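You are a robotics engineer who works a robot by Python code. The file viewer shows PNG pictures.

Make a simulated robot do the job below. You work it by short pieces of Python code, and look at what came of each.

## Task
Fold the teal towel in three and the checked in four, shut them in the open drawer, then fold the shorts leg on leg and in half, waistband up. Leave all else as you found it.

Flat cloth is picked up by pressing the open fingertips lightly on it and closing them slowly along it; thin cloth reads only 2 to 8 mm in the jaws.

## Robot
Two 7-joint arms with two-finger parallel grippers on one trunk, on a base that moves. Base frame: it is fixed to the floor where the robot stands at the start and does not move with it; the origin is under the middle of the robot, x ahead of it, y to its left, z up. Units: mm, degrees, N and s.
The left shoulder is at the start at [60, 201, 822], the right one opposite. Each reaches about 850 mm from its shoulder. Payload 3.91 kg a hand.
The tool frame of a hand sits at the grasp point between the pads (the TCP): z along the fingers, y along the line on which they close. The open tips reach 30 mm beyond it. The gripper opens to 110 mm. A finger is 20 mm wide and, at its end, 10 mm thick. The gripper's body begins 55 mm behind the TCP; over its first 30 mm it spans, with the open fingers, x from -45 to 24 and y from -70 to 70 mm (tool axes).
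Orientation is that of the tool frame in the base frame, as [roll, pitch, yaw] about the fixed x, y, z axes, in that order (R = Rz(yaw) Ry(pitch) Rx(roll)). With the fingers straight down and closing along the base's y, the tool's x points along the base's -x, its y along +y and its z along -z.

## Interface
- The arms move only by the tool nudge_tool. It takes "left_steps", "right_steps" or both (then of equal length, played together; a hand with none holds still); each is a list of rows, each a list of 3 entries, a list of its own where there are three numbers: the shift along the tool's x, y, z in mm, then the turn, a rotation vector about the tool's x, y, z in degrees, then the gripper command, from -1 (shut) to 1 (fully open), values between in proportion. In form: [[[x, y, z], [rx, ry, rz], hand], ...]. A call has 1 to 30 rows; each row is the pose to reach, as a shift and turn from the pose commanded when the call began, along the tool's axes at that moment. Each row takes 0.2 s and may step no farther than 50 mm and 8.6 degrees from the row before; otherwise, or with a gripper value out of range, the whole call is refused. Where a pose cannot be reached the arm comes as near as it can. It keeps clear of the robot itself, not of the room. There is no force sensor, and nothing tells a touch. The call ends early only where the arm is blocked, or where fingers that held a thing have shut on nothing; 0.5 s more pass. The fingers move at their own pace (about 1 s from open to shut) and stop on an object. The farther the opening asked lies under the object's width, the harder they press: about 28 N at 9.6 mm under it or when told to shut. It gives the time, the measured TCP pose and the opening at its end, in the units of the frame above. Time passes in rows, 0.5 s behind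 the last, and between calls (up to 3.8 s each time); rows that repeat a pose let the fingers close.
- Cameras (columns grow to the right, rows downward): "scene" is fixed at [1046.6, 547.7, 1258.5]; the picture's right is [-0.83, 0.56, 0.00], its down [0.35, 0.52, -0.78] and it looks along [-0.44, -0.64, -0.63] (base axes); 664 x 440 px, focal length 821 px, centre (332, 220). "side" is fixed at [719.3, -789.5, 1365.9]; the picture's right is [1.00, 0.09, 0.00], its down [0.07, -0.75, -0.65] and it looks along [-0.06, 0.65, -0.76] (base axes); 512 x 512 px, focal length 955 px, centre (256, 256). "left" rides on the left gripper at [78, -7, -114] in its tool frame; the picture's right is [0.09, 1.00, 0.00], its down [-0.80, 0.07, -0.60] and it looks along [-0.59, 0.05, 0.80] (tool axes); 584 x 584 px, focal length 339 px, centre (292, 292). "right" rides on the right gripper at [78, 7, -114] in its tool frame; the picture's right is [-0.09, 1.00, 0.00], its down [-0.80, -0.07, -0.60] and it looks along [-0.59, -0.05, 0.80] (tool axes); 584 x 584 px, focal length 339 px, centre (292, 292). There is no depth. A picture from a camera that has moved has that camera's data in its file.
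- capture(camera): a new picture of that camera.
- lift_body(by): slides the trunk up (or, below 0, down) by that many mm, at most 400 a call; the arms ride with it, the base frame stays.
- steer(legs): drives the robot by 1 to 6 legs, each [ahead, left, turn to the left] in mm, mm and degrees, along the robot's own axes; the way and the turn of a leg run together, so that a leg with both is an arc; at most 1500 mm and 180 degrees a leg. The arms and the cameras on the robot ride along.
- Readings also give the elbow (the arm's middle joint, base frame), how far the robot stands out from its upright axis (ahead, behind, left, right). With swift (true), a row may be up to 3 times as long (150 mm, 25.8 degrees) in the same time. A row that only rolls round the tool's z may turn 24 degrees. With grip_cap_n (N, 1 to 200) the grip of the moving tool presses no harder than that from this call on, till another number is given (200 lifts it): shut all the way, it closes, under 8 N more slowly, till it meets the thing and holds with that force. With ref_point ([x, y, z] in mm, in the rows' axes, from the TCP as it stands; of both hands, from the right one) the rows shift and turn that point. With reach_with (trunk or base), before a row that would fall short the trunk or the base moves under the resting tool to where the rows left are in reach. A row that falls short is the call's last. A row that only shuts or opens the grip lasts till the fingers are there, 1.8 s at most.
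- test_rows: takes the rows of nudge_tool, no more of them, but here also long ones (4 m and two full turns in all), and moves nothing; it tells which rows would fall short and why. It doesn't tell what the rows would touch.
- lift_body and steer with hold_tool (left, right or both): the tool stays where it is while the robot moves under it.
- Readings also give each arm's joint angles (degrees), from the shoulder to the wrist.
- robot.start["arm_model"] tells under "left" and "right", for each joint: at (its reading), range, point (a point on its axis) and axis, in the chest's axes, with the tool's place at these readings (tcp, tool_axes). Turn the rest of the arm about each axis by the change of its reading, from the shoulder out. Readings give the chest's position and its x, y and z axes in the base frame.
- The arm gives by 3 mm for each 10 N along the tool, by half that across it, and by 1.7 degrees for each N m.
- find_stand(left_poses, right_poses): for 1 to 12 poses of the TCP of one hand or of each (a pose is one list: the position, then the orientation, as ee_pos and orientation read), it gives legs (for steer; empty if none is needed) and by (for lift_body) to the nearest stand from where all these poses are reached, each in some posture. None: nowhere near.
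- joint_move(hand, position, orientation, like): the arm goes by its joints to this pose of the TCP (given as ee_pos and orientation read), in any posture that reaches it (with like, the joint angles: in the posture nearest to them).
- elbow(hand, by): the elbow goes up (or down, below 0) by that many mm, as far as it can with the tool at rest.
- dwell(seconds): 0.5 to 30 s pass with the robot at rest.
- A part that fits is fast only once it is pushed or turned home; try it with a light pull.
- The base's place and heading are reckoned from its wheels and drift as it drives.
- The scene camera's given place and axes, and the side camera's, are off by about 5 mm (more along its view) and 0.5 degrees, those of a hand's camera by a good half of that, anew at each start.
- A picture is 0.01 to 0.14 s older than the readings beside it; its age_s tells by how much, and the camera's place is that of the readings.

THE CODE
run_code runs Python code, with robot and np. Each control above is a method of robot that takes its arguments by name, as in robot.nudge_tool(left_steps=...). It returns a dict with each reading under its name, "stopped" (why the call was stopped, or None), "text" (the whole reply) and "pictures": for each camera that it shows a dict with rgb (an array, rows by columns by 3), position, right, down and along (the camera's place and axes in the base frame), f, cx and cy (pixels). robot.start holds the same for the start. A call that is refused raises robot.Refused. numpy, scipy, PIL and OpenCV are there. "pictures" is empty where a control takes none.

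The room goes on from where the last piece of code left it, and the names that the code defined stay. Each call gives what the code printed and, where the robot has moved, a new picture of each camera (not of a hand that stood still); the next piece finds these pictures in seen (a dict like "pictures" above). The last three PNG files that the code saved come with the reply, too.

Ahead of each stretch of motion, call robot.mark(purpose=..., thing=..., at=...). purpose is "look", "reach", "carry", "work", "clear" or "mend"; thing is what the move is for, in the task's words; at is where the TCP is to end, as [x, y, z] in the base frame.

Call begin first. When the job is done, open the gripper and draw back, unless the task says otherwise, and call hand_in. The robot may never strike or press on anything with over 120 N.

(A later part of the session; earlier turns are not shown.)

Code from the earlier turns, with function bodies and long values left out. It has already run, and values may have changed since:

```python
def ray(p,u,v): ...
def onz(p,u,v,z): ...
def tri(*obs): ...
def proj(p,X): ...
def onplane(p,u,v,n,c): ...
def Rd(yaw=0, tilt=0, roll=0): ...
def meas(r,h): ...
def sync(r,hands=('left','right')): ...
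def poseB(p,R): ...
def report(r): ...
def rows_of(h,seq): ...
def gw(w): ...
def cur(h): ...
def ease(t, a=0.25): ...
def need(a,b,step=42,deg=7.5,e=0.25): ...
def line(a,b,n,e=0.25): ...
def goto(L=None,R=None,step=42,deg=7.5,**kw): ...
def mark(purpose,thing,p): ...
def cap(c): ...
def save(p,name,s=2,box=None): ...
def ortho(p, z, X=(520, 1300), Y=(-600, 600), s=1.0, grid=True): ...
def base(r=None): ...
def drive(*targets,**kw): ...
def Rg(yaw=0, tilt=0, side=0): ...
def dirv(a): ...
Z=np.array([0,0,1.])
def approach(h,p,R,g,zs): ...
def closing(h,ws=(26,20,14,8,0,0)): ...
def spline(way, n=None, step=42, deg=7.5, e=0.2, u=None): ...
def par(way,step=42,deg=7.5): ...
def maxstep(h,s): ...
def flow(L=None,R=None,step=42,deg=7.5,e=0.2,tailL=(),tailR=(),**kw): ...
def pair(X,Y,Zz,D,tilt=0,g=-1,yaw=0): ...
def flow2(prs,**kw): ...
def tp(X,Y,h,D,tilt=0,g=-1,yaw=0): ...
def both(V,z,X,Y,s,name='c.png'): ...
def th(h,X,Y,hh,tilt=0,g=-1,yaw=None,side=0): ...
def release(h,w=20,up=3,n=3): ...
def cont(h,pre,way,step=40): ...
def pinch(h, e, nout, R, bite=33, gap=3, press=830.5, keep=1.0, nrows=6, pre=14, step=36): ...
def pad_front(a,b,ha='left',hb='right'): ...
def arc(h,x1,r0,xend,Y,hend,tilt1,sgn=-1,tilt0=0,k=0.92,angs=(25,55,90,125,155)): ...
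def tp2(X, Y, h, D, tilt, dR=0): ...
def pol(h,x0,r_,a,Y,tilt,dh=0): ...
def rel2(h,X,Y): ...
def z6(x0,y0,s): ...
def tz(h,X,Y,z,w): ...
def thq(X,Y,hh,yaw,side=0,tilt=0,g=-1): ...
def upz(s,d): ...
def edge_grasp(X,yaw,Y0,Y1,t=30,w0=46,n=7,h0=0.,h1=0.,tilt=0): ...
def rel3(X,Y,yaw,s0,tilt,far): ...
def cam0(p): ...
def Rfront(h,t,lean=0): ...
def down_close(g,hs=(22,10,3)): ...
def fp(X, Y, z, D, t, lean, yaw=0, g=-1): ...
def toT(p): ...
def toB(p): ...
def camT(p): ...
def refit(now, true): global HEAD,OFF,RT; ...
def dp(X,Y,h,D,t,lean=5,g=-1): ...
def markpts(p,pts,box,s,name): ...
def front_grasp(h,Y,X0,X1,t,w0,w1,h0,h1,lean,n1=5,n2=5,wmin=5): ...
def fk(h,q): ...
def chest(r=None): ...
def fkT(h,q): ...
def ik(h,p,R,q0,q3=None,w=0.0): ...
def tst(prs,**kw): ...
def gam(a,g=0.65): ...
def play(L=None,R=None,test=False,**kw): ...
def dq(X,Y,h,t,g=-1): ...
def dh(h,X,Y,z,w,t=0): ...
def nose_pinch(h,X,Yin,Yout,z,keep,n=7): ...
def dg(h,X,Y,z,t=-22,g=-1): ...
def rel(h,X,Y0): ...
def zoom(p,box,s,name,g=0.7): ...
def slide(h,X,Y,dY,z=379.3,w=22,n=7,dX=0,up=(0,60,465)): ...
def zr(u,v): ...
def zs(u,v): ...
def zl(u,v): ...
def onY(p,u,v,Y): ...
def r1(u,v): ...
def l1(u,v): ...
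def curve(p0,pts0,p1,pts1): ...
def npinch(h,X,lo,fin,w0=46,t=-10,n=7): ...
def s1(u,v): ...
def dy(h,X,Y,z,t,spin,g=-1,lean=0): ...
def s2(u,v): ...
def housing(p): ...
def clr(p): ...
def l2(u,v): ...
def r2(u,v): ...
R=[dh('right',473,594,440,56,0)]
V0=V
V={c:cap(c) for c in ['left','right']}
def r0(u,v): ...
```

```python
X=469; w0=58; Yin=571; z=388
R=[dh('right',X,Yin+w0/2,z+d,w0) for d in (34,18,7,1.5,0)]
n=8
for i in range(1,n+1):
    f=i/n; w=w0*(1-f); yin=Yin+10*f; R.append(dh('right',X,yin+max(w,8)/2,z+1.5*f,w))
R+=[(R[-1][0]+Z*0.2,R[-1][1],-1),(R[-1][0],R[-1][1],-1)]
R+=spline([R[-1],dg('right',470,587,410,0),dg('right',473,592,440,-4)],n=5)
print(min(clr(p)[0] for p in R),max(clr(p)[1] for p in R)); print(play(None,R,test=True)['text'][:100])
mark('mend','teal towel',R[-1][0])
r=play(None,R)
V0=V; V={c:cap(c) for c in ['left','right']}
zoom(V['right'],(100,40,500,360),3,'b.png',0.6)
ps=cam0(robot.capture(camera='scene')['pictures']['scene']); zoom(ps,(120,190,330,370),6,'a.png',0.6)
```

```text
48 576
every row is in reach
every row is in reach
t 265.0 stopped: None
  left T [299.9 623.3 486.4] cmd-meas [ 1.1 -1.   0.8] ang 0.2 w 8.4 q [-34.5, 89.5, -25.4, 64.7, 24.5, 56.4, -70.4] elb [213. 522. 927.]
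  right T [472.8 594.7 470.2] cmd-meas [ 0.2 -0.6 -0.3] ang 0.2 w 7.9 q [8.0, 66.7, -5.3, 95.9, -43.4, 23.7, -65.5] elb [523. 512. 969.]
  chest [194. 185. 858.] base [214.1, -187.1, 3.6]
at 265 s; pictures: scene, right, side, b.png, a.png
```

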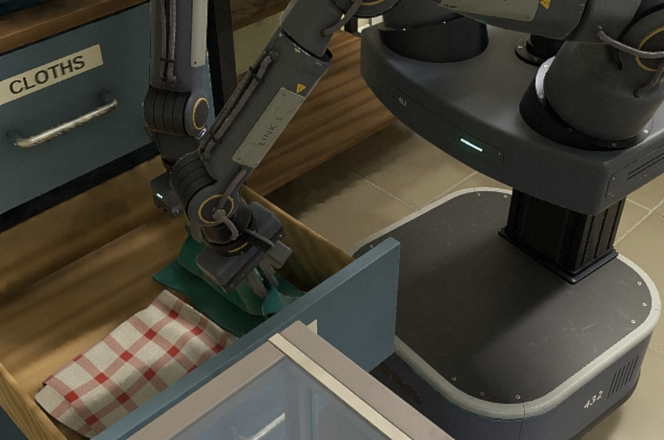

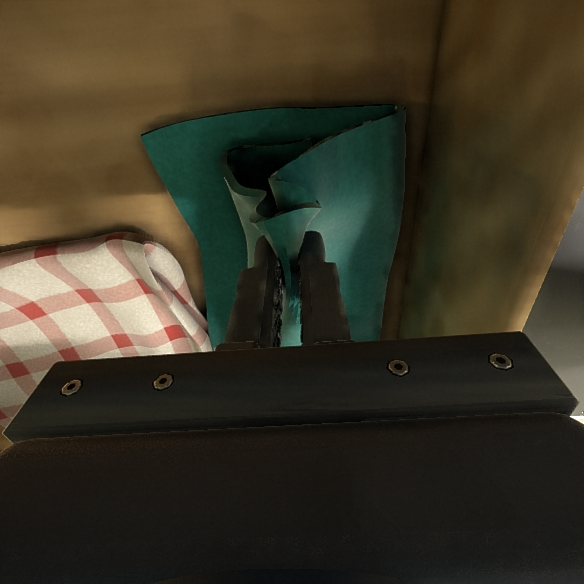

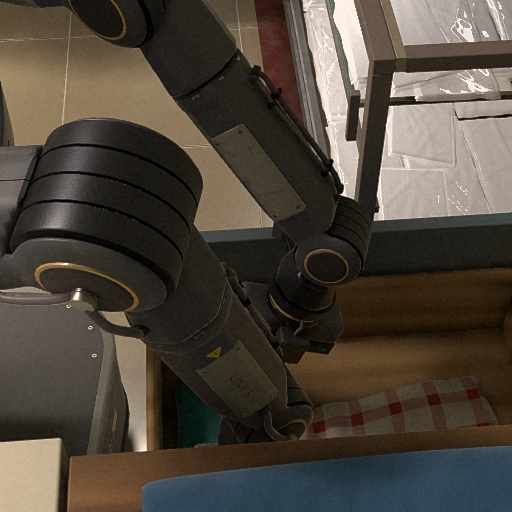

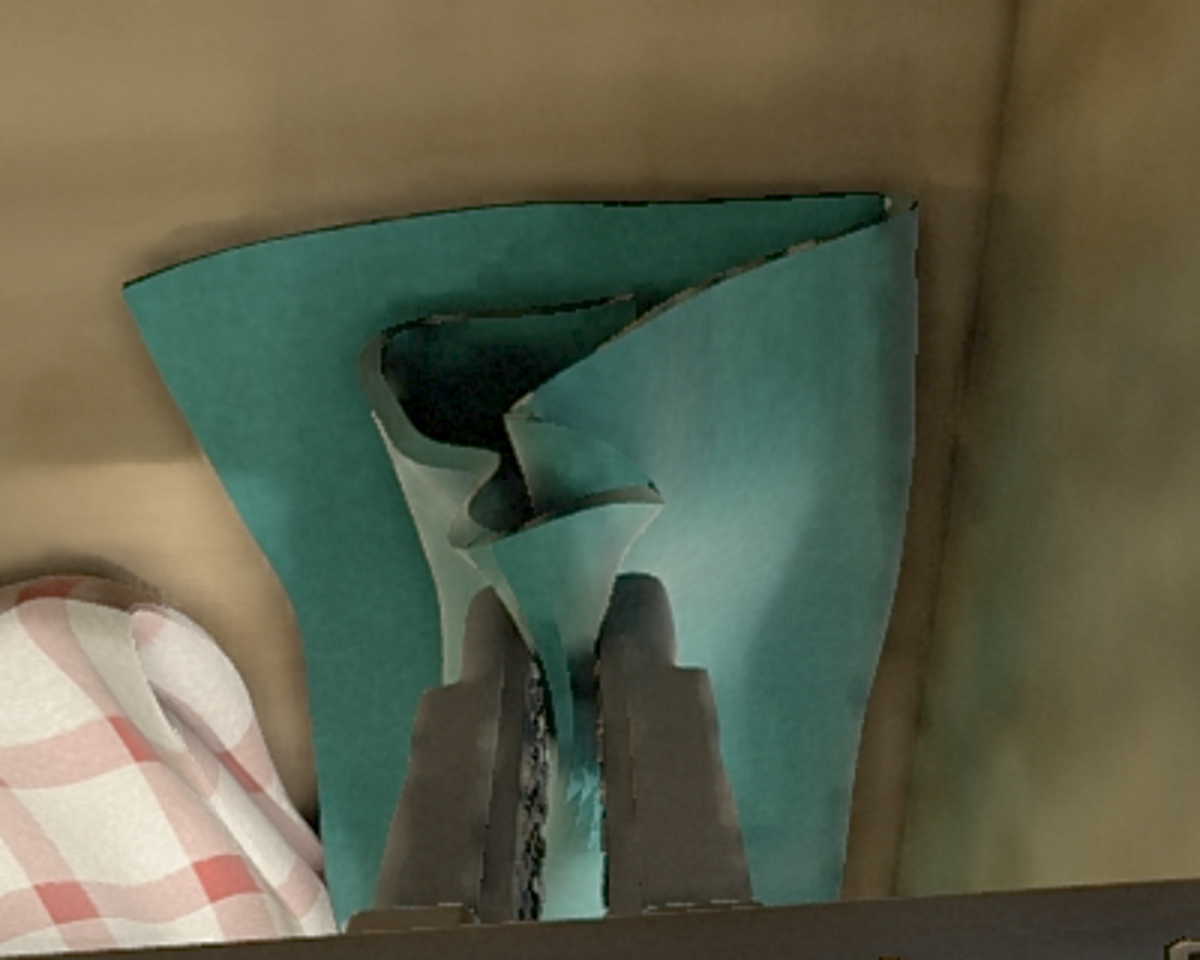

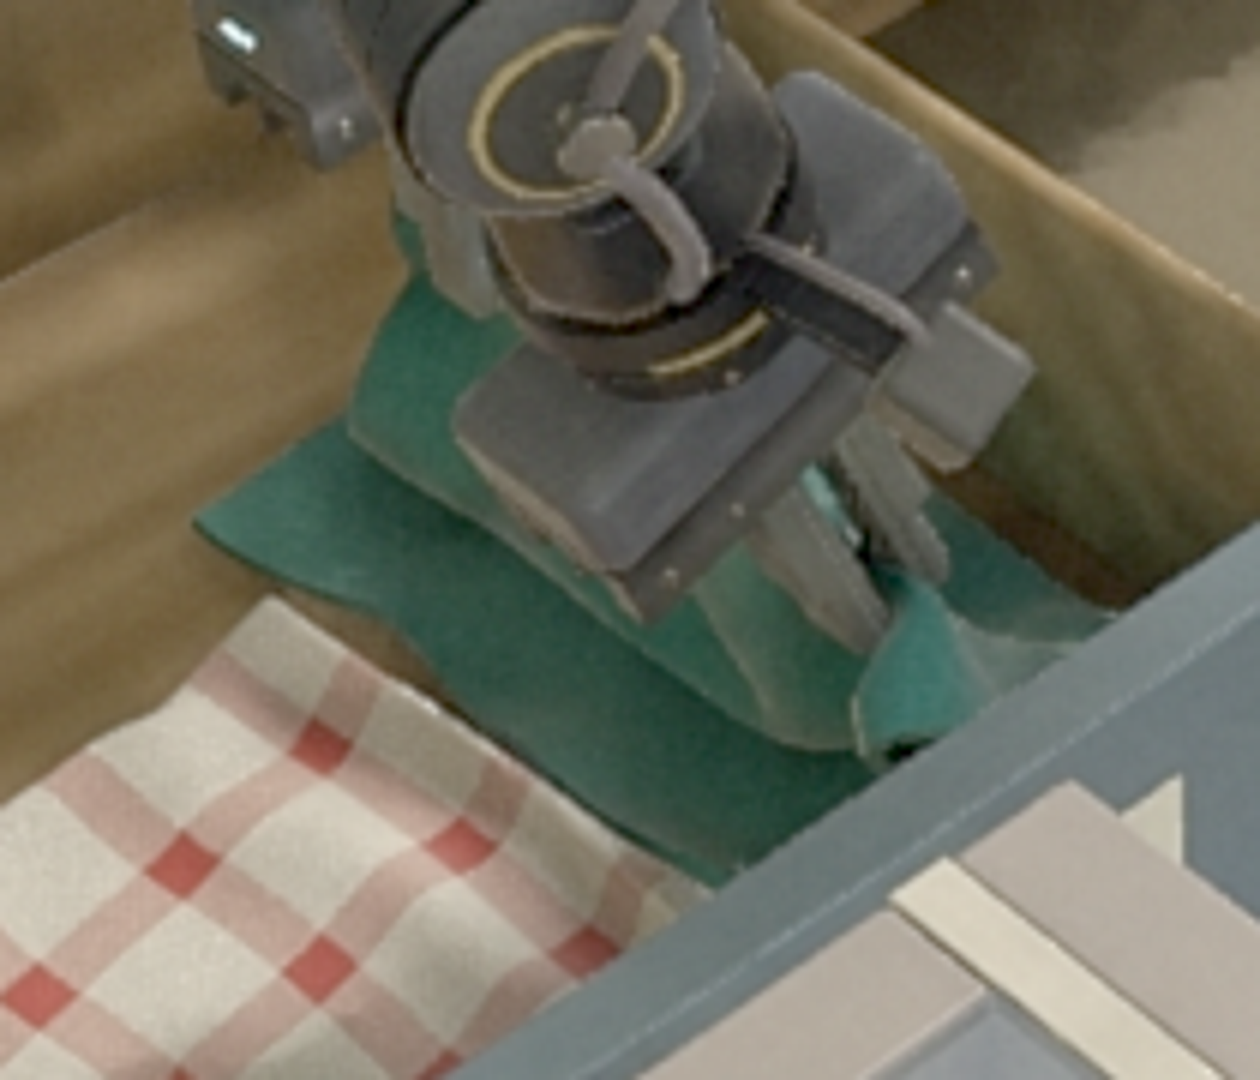

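```python
def r3(u,v): return (V['right'],100+u/3,40+v/3)
print('corner',onz(*r3(632,295),378),'loop',onz(*r3(917,205),385),'flap',onz(*r3(123,287),372))
L=[dg('left',301,580,486,-14),dg('left',301,548,504,-12)]; R=[dg('right',474,568,473,-8),dg('right',474,536,496,-10)]
print(min(clr(p)[0] for p in spline([cur('right')]+R,n=8)),tst(list(zip(L,R))))
mark('mend','teal towel',R[-1][0])
r=flow(L,R,step=22)
V0=V; V={c:cap(c) for c in ['left','right']}
zoom(V['right'],(100,40,500,360),3,'b.png',0.6)
zoom(V['left'],(160,40,560,360),3,'c.png',0.6)
ps=cam0(robot.capture(camera='scene')['pictures']['scene']); zoom(ps,(140,160,350,340),6,'a.png',0.6)
```

```text
corner [505.1 574.6 378. ] loop [516.2 523.6 385. ] flap [515.3 670.  372. ]
33 every row is in reach
rows 5
t 266.4 stopped: None
  left T [300.  554.4 532.3] cmd-meas [ 1.  -0.2  1. ] ang 0.3 w 8.4 q [-47.3, 77.6, -24.9, 89.9, 27.4, 39.1, -69.1] elb [ 230.  464. 1009.]
  right T [473.5 541.4 525.5] cmd-meas [ 0.5 -0.2  0. ] ang 0.3 w 7.9 q [7.8, 56.4, -3.9, 107.1, -41.7, 29.4, -66.5] elb [ 534.  482. 1020.]
  chest [194. 185. 857.] base [214.1, -187.1, 3.6]
at 269 s; pictures: scene, right, left, side, b.png, c.png, a.png
```

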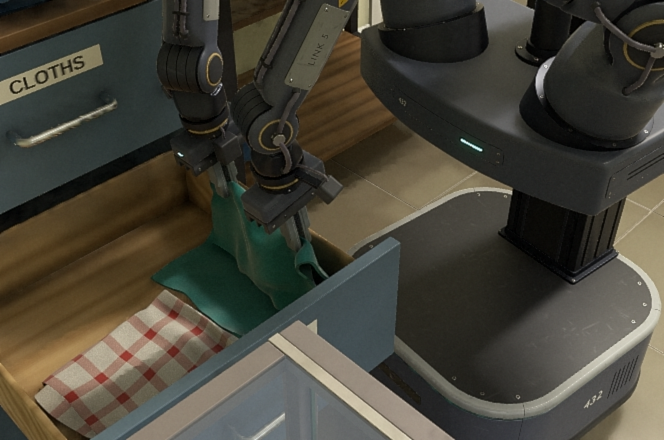

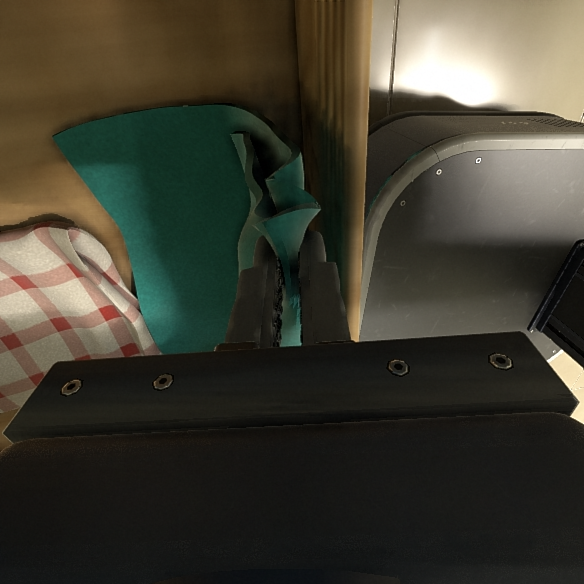

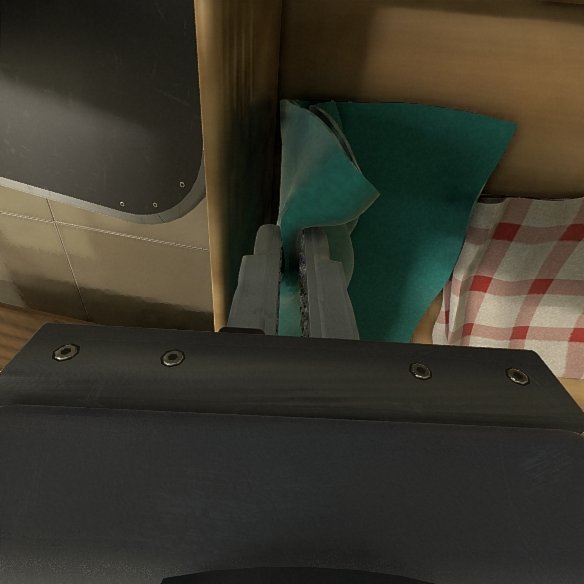

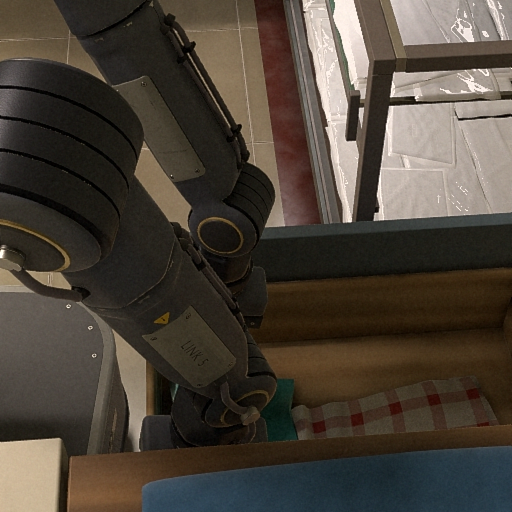

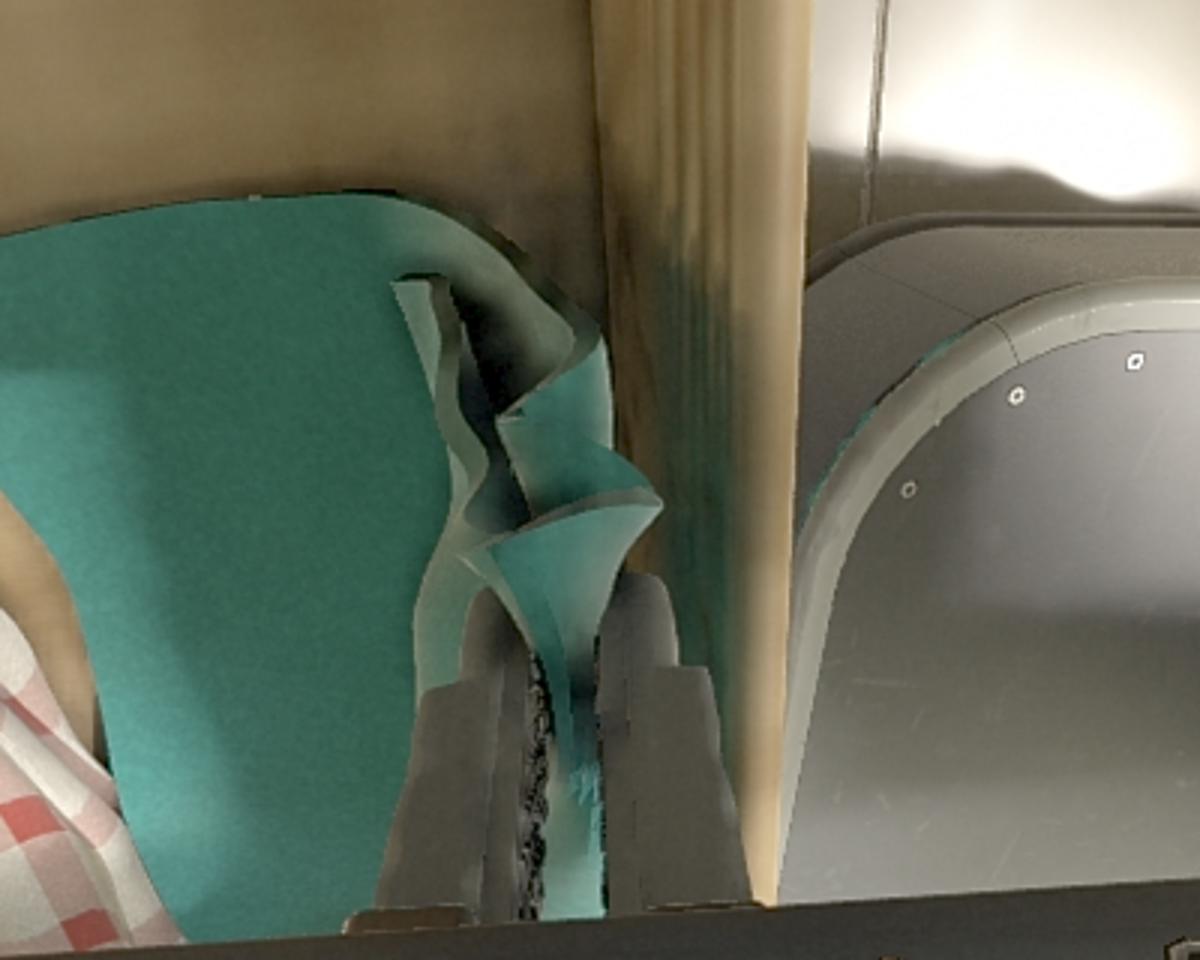

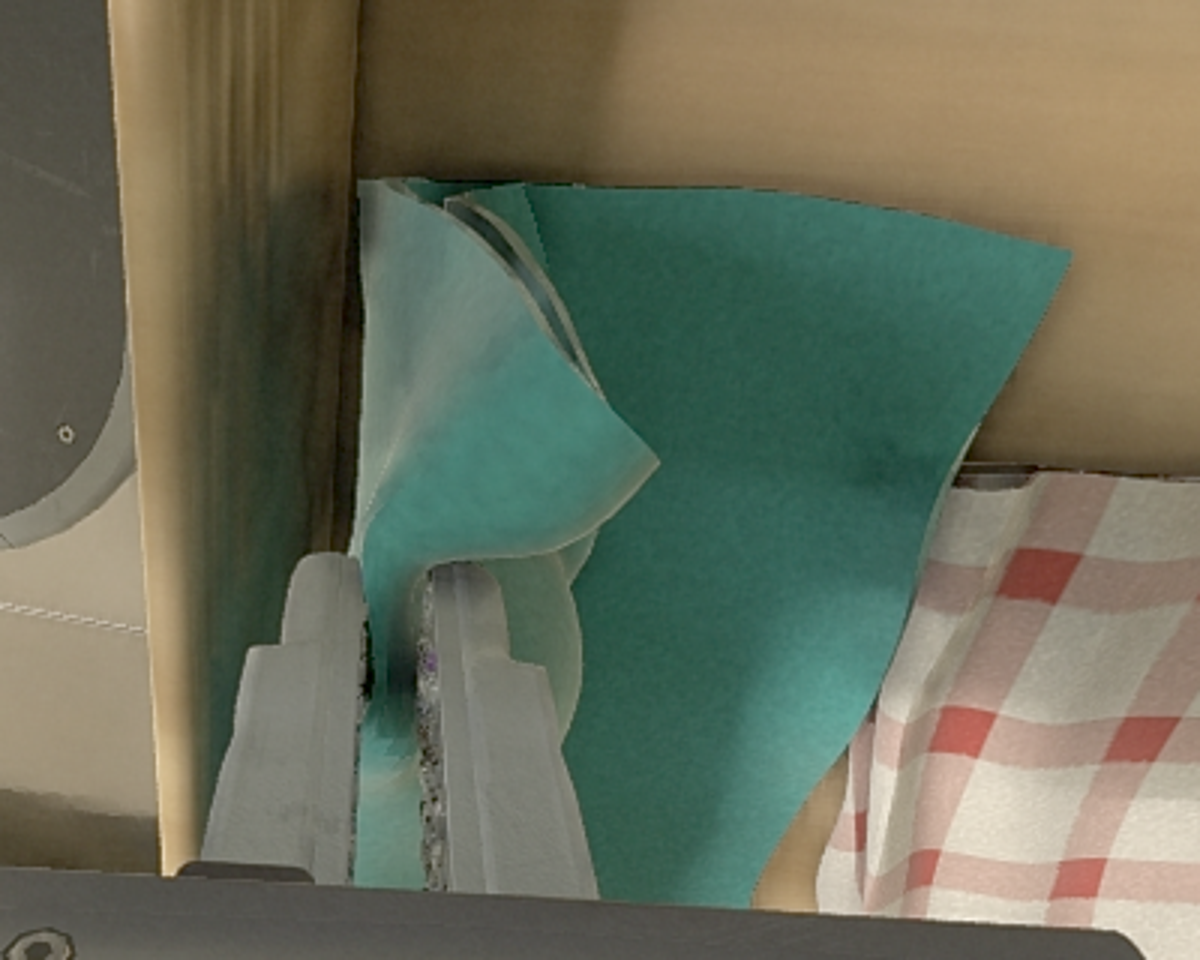

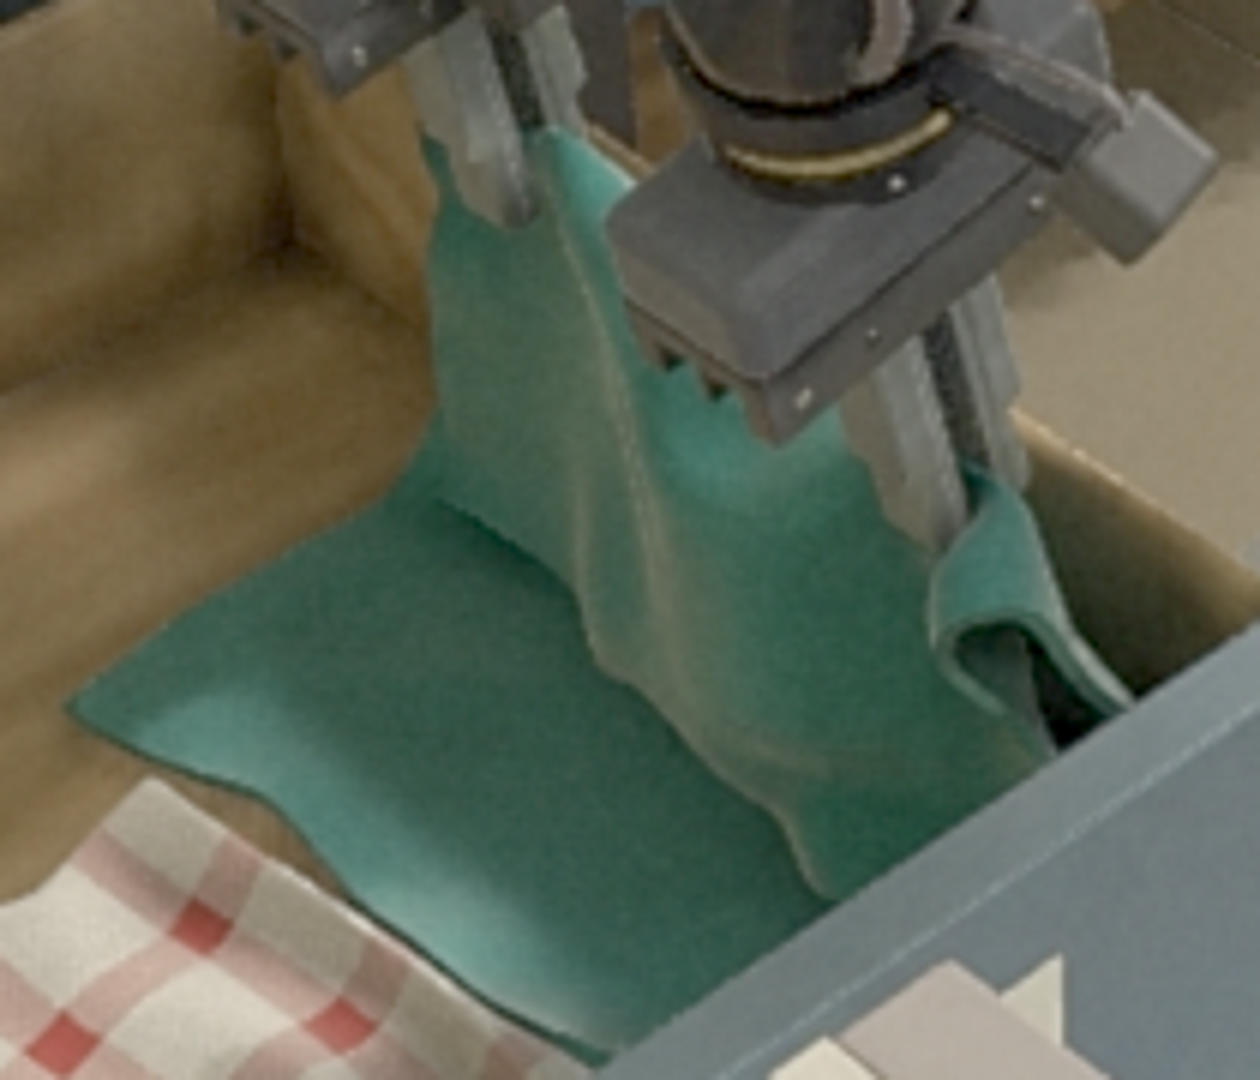

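```python
print('corner',tri(r3(391,285),s2(418,478)))
for uv in [(575,590),(600,665),(700,745),(780,810),(830,897)]: print(uv,[onz(*s2(*uv),z).round(0) for z in (378,390,402)])
print('left cam edge'); 
curve(V['left'],[l2(*a)[1:] for a in [(597,530),(570,585),(582,650),(578,710),(562,750),(580,820),(598,890)]],ps,[s2(*a)[1:] for a in [(640,690),(700,745),(780,810),(830,897)]])
print('L corner',onz(*l2(524,184),380))
```

```text
corner (array([506.4, 559.4, 393.8]), [2.5, 2.5])
(575, 590) [array([457., 550., 378.]), array([446., 558., 390.]), array([435., 565., 402.])]
(600, 665) [array([430., 564., 378.]), array([419., 571., 390.]), array([408., 579., 402.])]
(700, 745) [array([388., 565., 378.]), array([378., 572., 390.]), array([368., 580., 402.])]
(780, 810) [array([355., 566., 378.]), array([346., 573., 390.]), array([336., 581., 402.])]
(830, 897) [array([323., 577., 378.]), array([314., 585., 390.]), array([305., 592., 402.])]
left cam edge
   [385. 585. 412.] [0.0, 0.0]
   [363. 584. 408.] [0.1, 0.1]
   [342. 577. 395.] [0.1, 0.1]
   [327. 579. 379.] [4.0, 4.0]
L corner [251.7 547.8 380. ]
at 269 s; pictures: none, as the robot has not moved
```

```python
L=[dg('left',296,543,503,-12)]; R=[dy('right',491,533,492,-12,0,-1,-8)]
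print(R[0][1].round(2),clr(R[0]),tst(list(zip(L,R))))
assert clr(R[0])[1]<579
mark('mend','teal towel',R[-1][0])
r=flow(L,R,step=10,deg=4)
V0=V; V={c:cap(c) for c in ['left','right']}
zoom(V['right'],(100,40,500,360),3,'b.png',0.6)
zoom(V['left'],(160,40,560,360),3,'c.png',0.6)
ps=cam0(robot.capture(camera='scene')['pictures']['scene']); zoom(ps,(140,160,350,340),6,'a.png',0.6)
```

```text
[[ 1.  -0.   0.1]
 [ 0.  -1.  -0.2]
 [ 0.1  0.2 -1. ]] (51, 574) every row is in reach
rows 3
t 269.8 stopped: None
  left T [295.8 549.5 531.2] cmd-meas [ 0.2 -0.3  1.1] ang 0.1 w 8.4 q [-47.1, 77.2, -24.4, 91.4, 27.6, 37.8, -69.6] elb [ 227.  466. 1011.]
  right T [485.2 539.7 520.7] cmd-meas [ 1.6 -0.5  0.4] ang 0.3 w 7.7 q [0.5, 59.2, -10.2, 106.2, -45.3, 31.1, -60.2] elb [ 497.  498. 1019.]
  chest [194. 185. 857.] base [214.1, -187.1, 3.6]
at 270 s; pictures: scene, right, left, side, b.png, c.png, a.png
```

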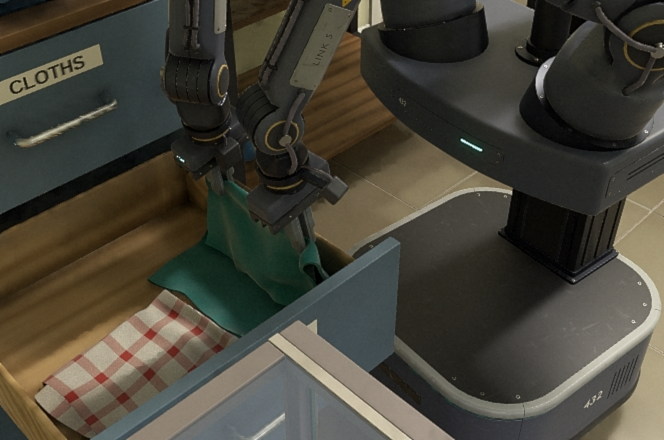

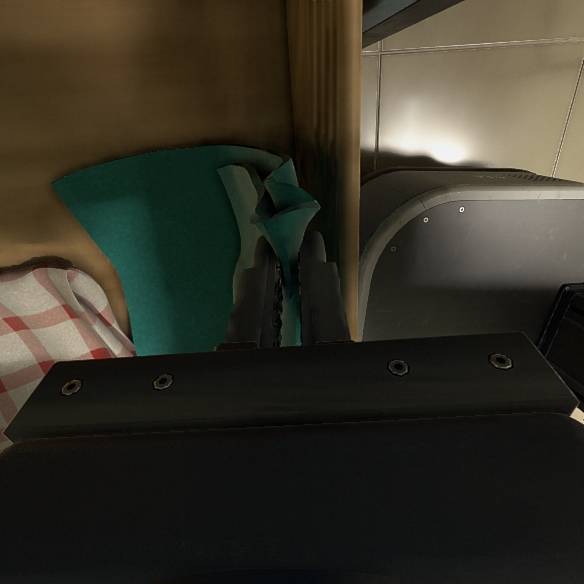

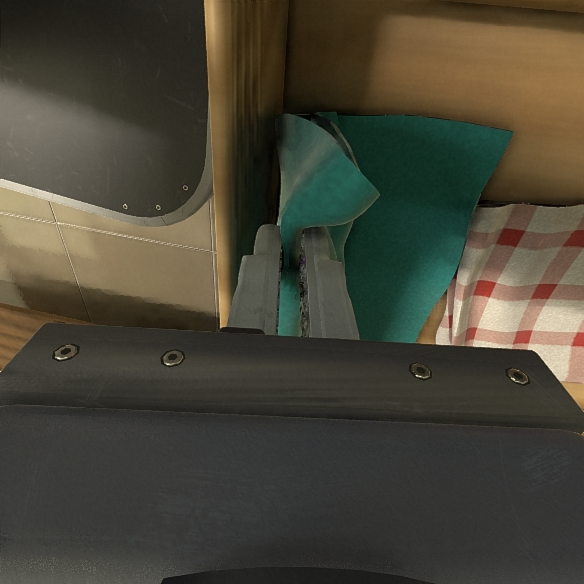

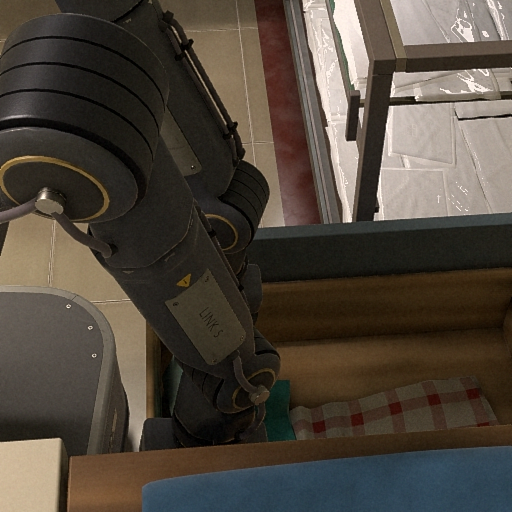

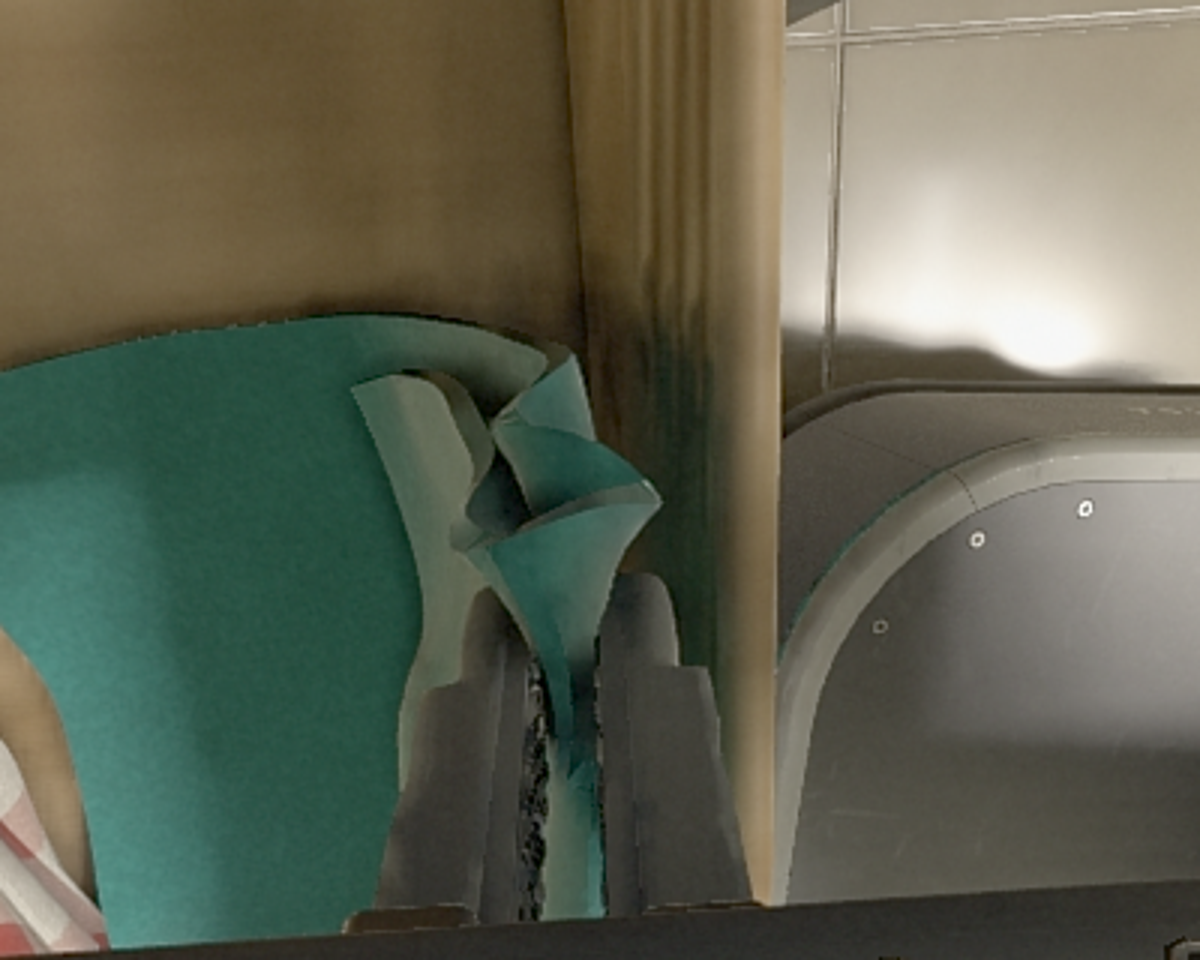

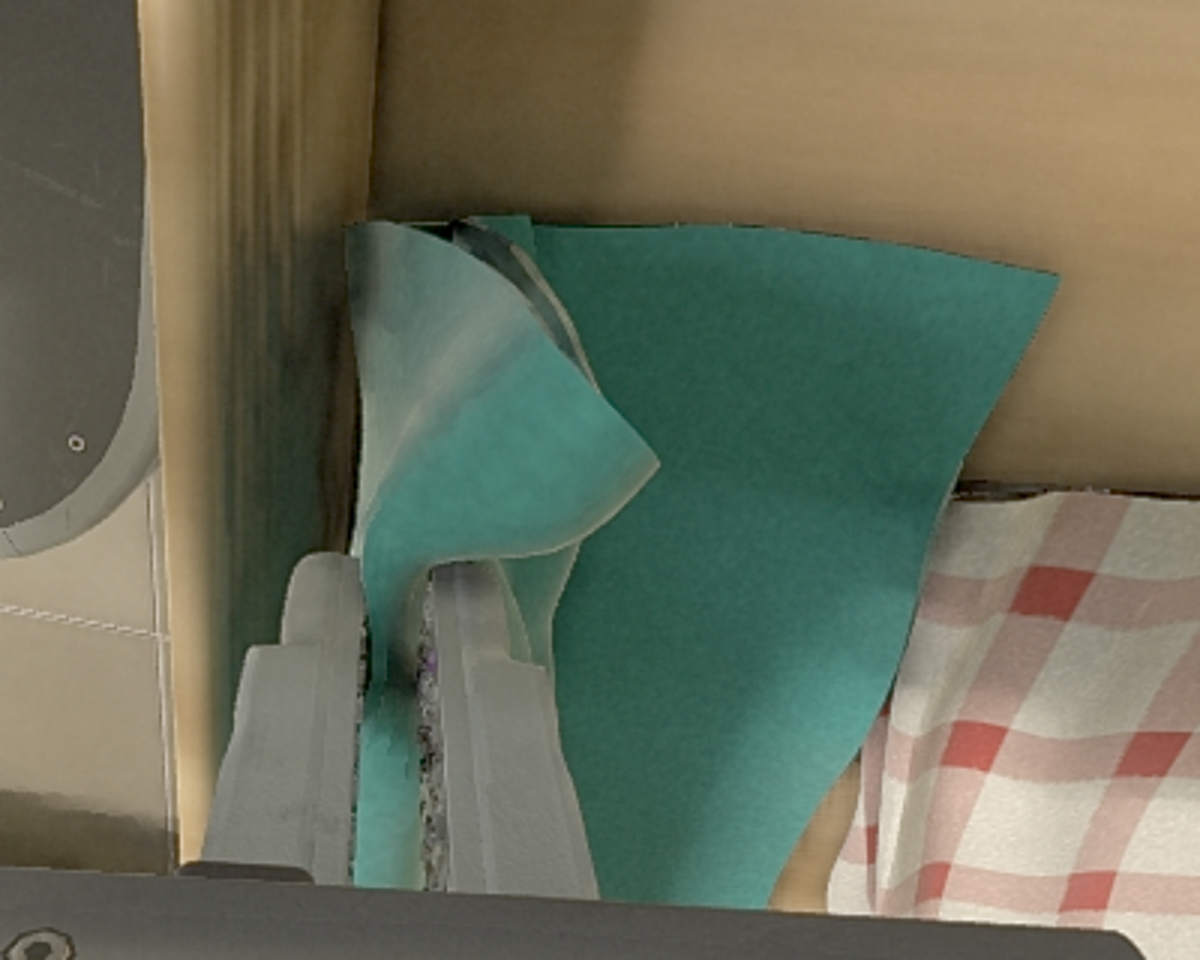

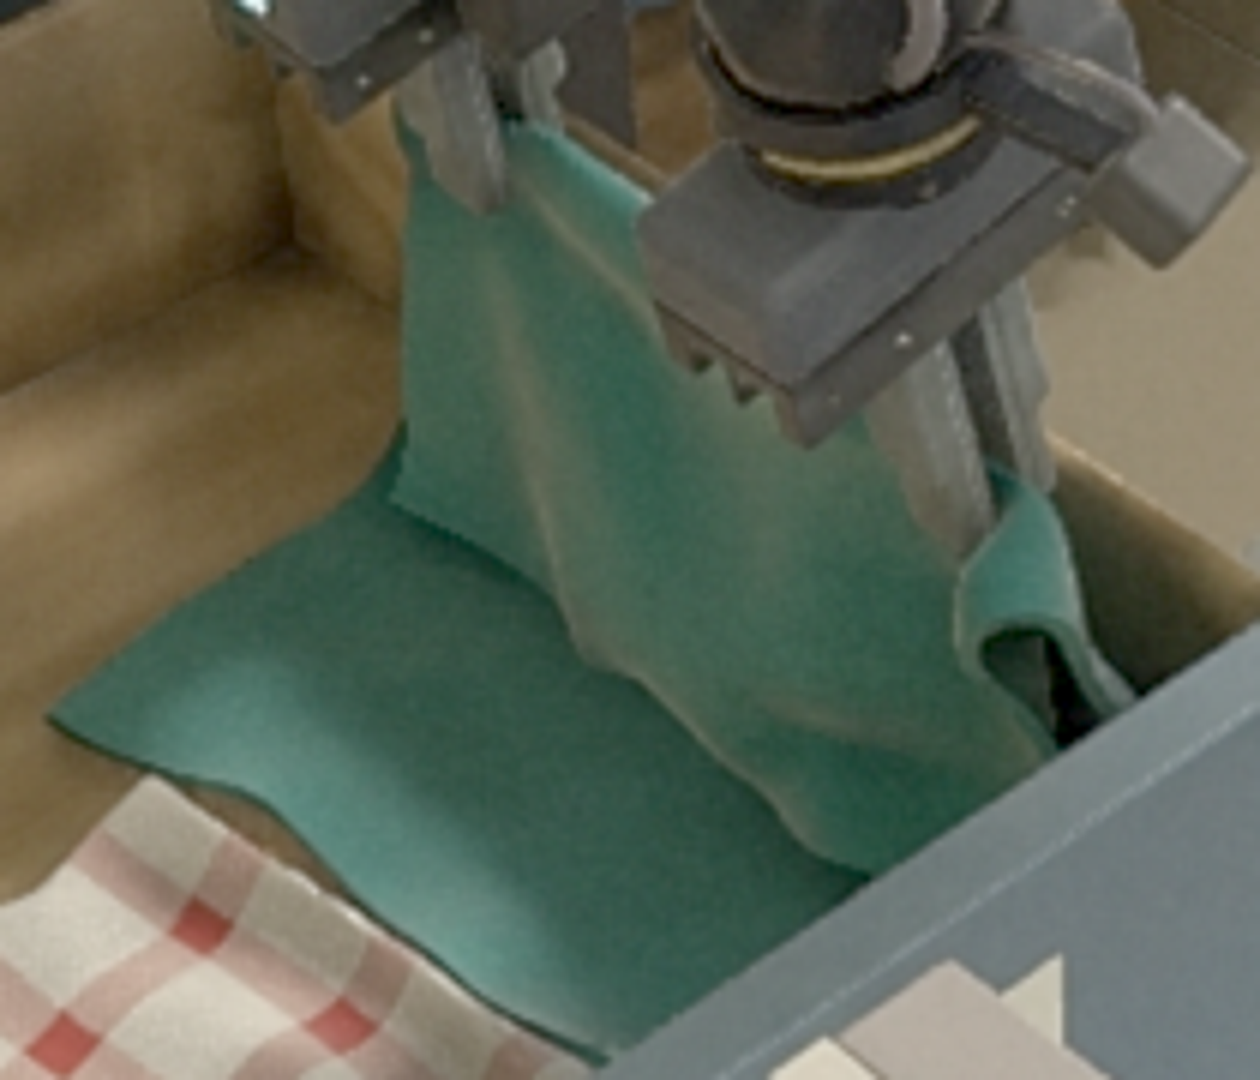

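```python
WL=[(562,501,-10),(585,492,-12),(612,467,-18),(638,428,-24),(655,398,-28)]
WR=[(550,489,-10),(572,480,-12),(598,456,-18),(622,422,-24),(637,399,-28)]
L=[dg('left',297,*w) for w in WL]; R=[dy('right',490,y,z,t,0,-1,-8) for y,z,t in WR]
c=[clr(p) for p in spline([cur('right')]+R,n=14)]; print(c)
t=tst(list(zip(L,R))); print(t)
assert min(x[0] for x in c)>15 and max(x[1] for x in c)<580 and t.startswith('every')
mark('mend','teal towel',R[-1][0])
r=flow(L,R,step=20)
V0=V; V={c:cap(c) for c in ['left','right']}
zoom(V['right'],(100,40,500,360),3,'b.png',0.6)
zoom(V['left'],(60,40,460,360),3,'c.png',0.6)
```

```text
[(49, 574), (44, 574), (34, 573), (18, 573), (4, 573), (10, 573), (17, 573), (23, 573), (32, 573), (44, 573), (56, 573), (67, 573), (74, 573), (76, 573)]
every row is in reach
Traceback (most recent call last):
  File "code122", line 6, in <module>
    assert min(x[0] for x in c)>15 and max(x[1] for x in c)<580 and t.startswith('every')
           ^^^^^^^^^^^^^^^^^^^^^^^^^^^^^^^^^^^^^^^^^^^^^^^^^^^^^^^^^^^^^^^^^^^^^^^^^^^^^^
AssertionError
at 270 s; pictures: scene, side
```

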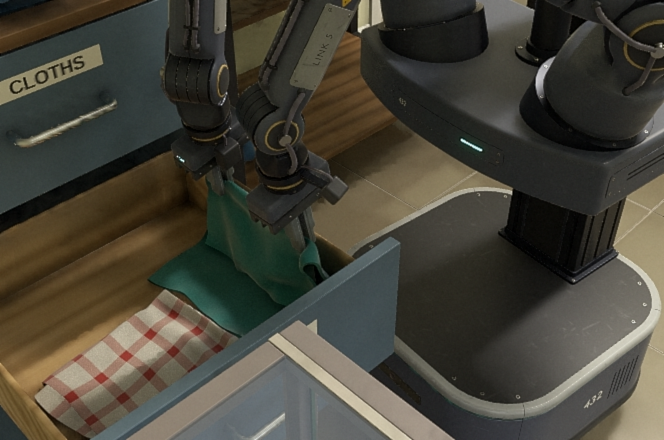

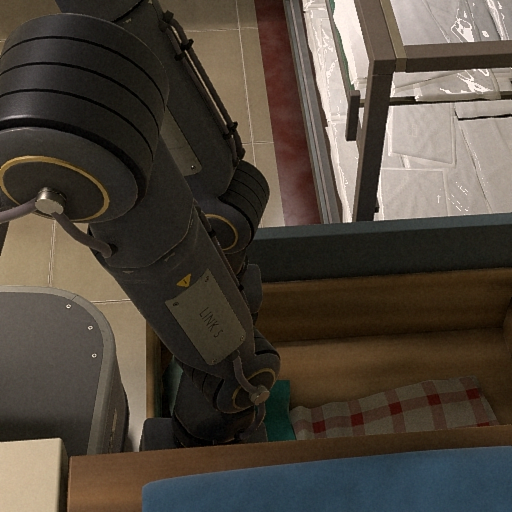

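```python
WR=[(550,488,-6),(572,477,-3),(597,452,-6),(620,421,-18),(637,399,-28)]
R=[dy('right',490,y,z,t,0,-1,-8) for y,z,t in WR]
c=[clr(p) for p in spline([cur('right')]+R,n=14)]; print(c)
t=tst(list(zip(L,R))); print(t)
assert min(x[0] for x in c)>15 and max(x[1] for x in c)<580 and t.startswith('every')
mark('mend','teal towel',R[-1][0])
r=flow(L,R,step=20)
V0=V; V={c:cap(c) for c in ['left','right']}
zoom(V['right'],(100,40,500,360),3,'b.png',0.6)
zoom(V['left'],(60,40,460,360),3,'c.png',0.6)
```

```text
[(52, 574), (54, 574), (53, 573), (45, 573), (28, 573), (20, 573), (29, 573), (37, 573), (42, 573), (49, 573), (59, 573), (68, 573), (74, 573), (76, 573)]
every row is in reach
rows 11
t 272.8 stopped: None
  left T [296.2 669.8 423.6] cmd-meas [ 0.8 -0.8  0.9] ang 0.2 w 8.4 q [-20.9, 107.9, -26.5, 28.3, 22.5, 77.5, -67.7] elb [180. 548. 798.]
  right T [484.3 651.3 424.9] cmd-meas [ 1.5 -0.3  0.3] ang 0.1 w 7.7 q [8.1, 89.5, -0.2, 51.2, -35.2, 69.4, -80.5] elb [487. 544. 843.]
  chest [194. 185. 856.] base [214.1, -187.1, 3.6]
at 273 s; pictures: scene, right, left, side, b.png, c.png
```

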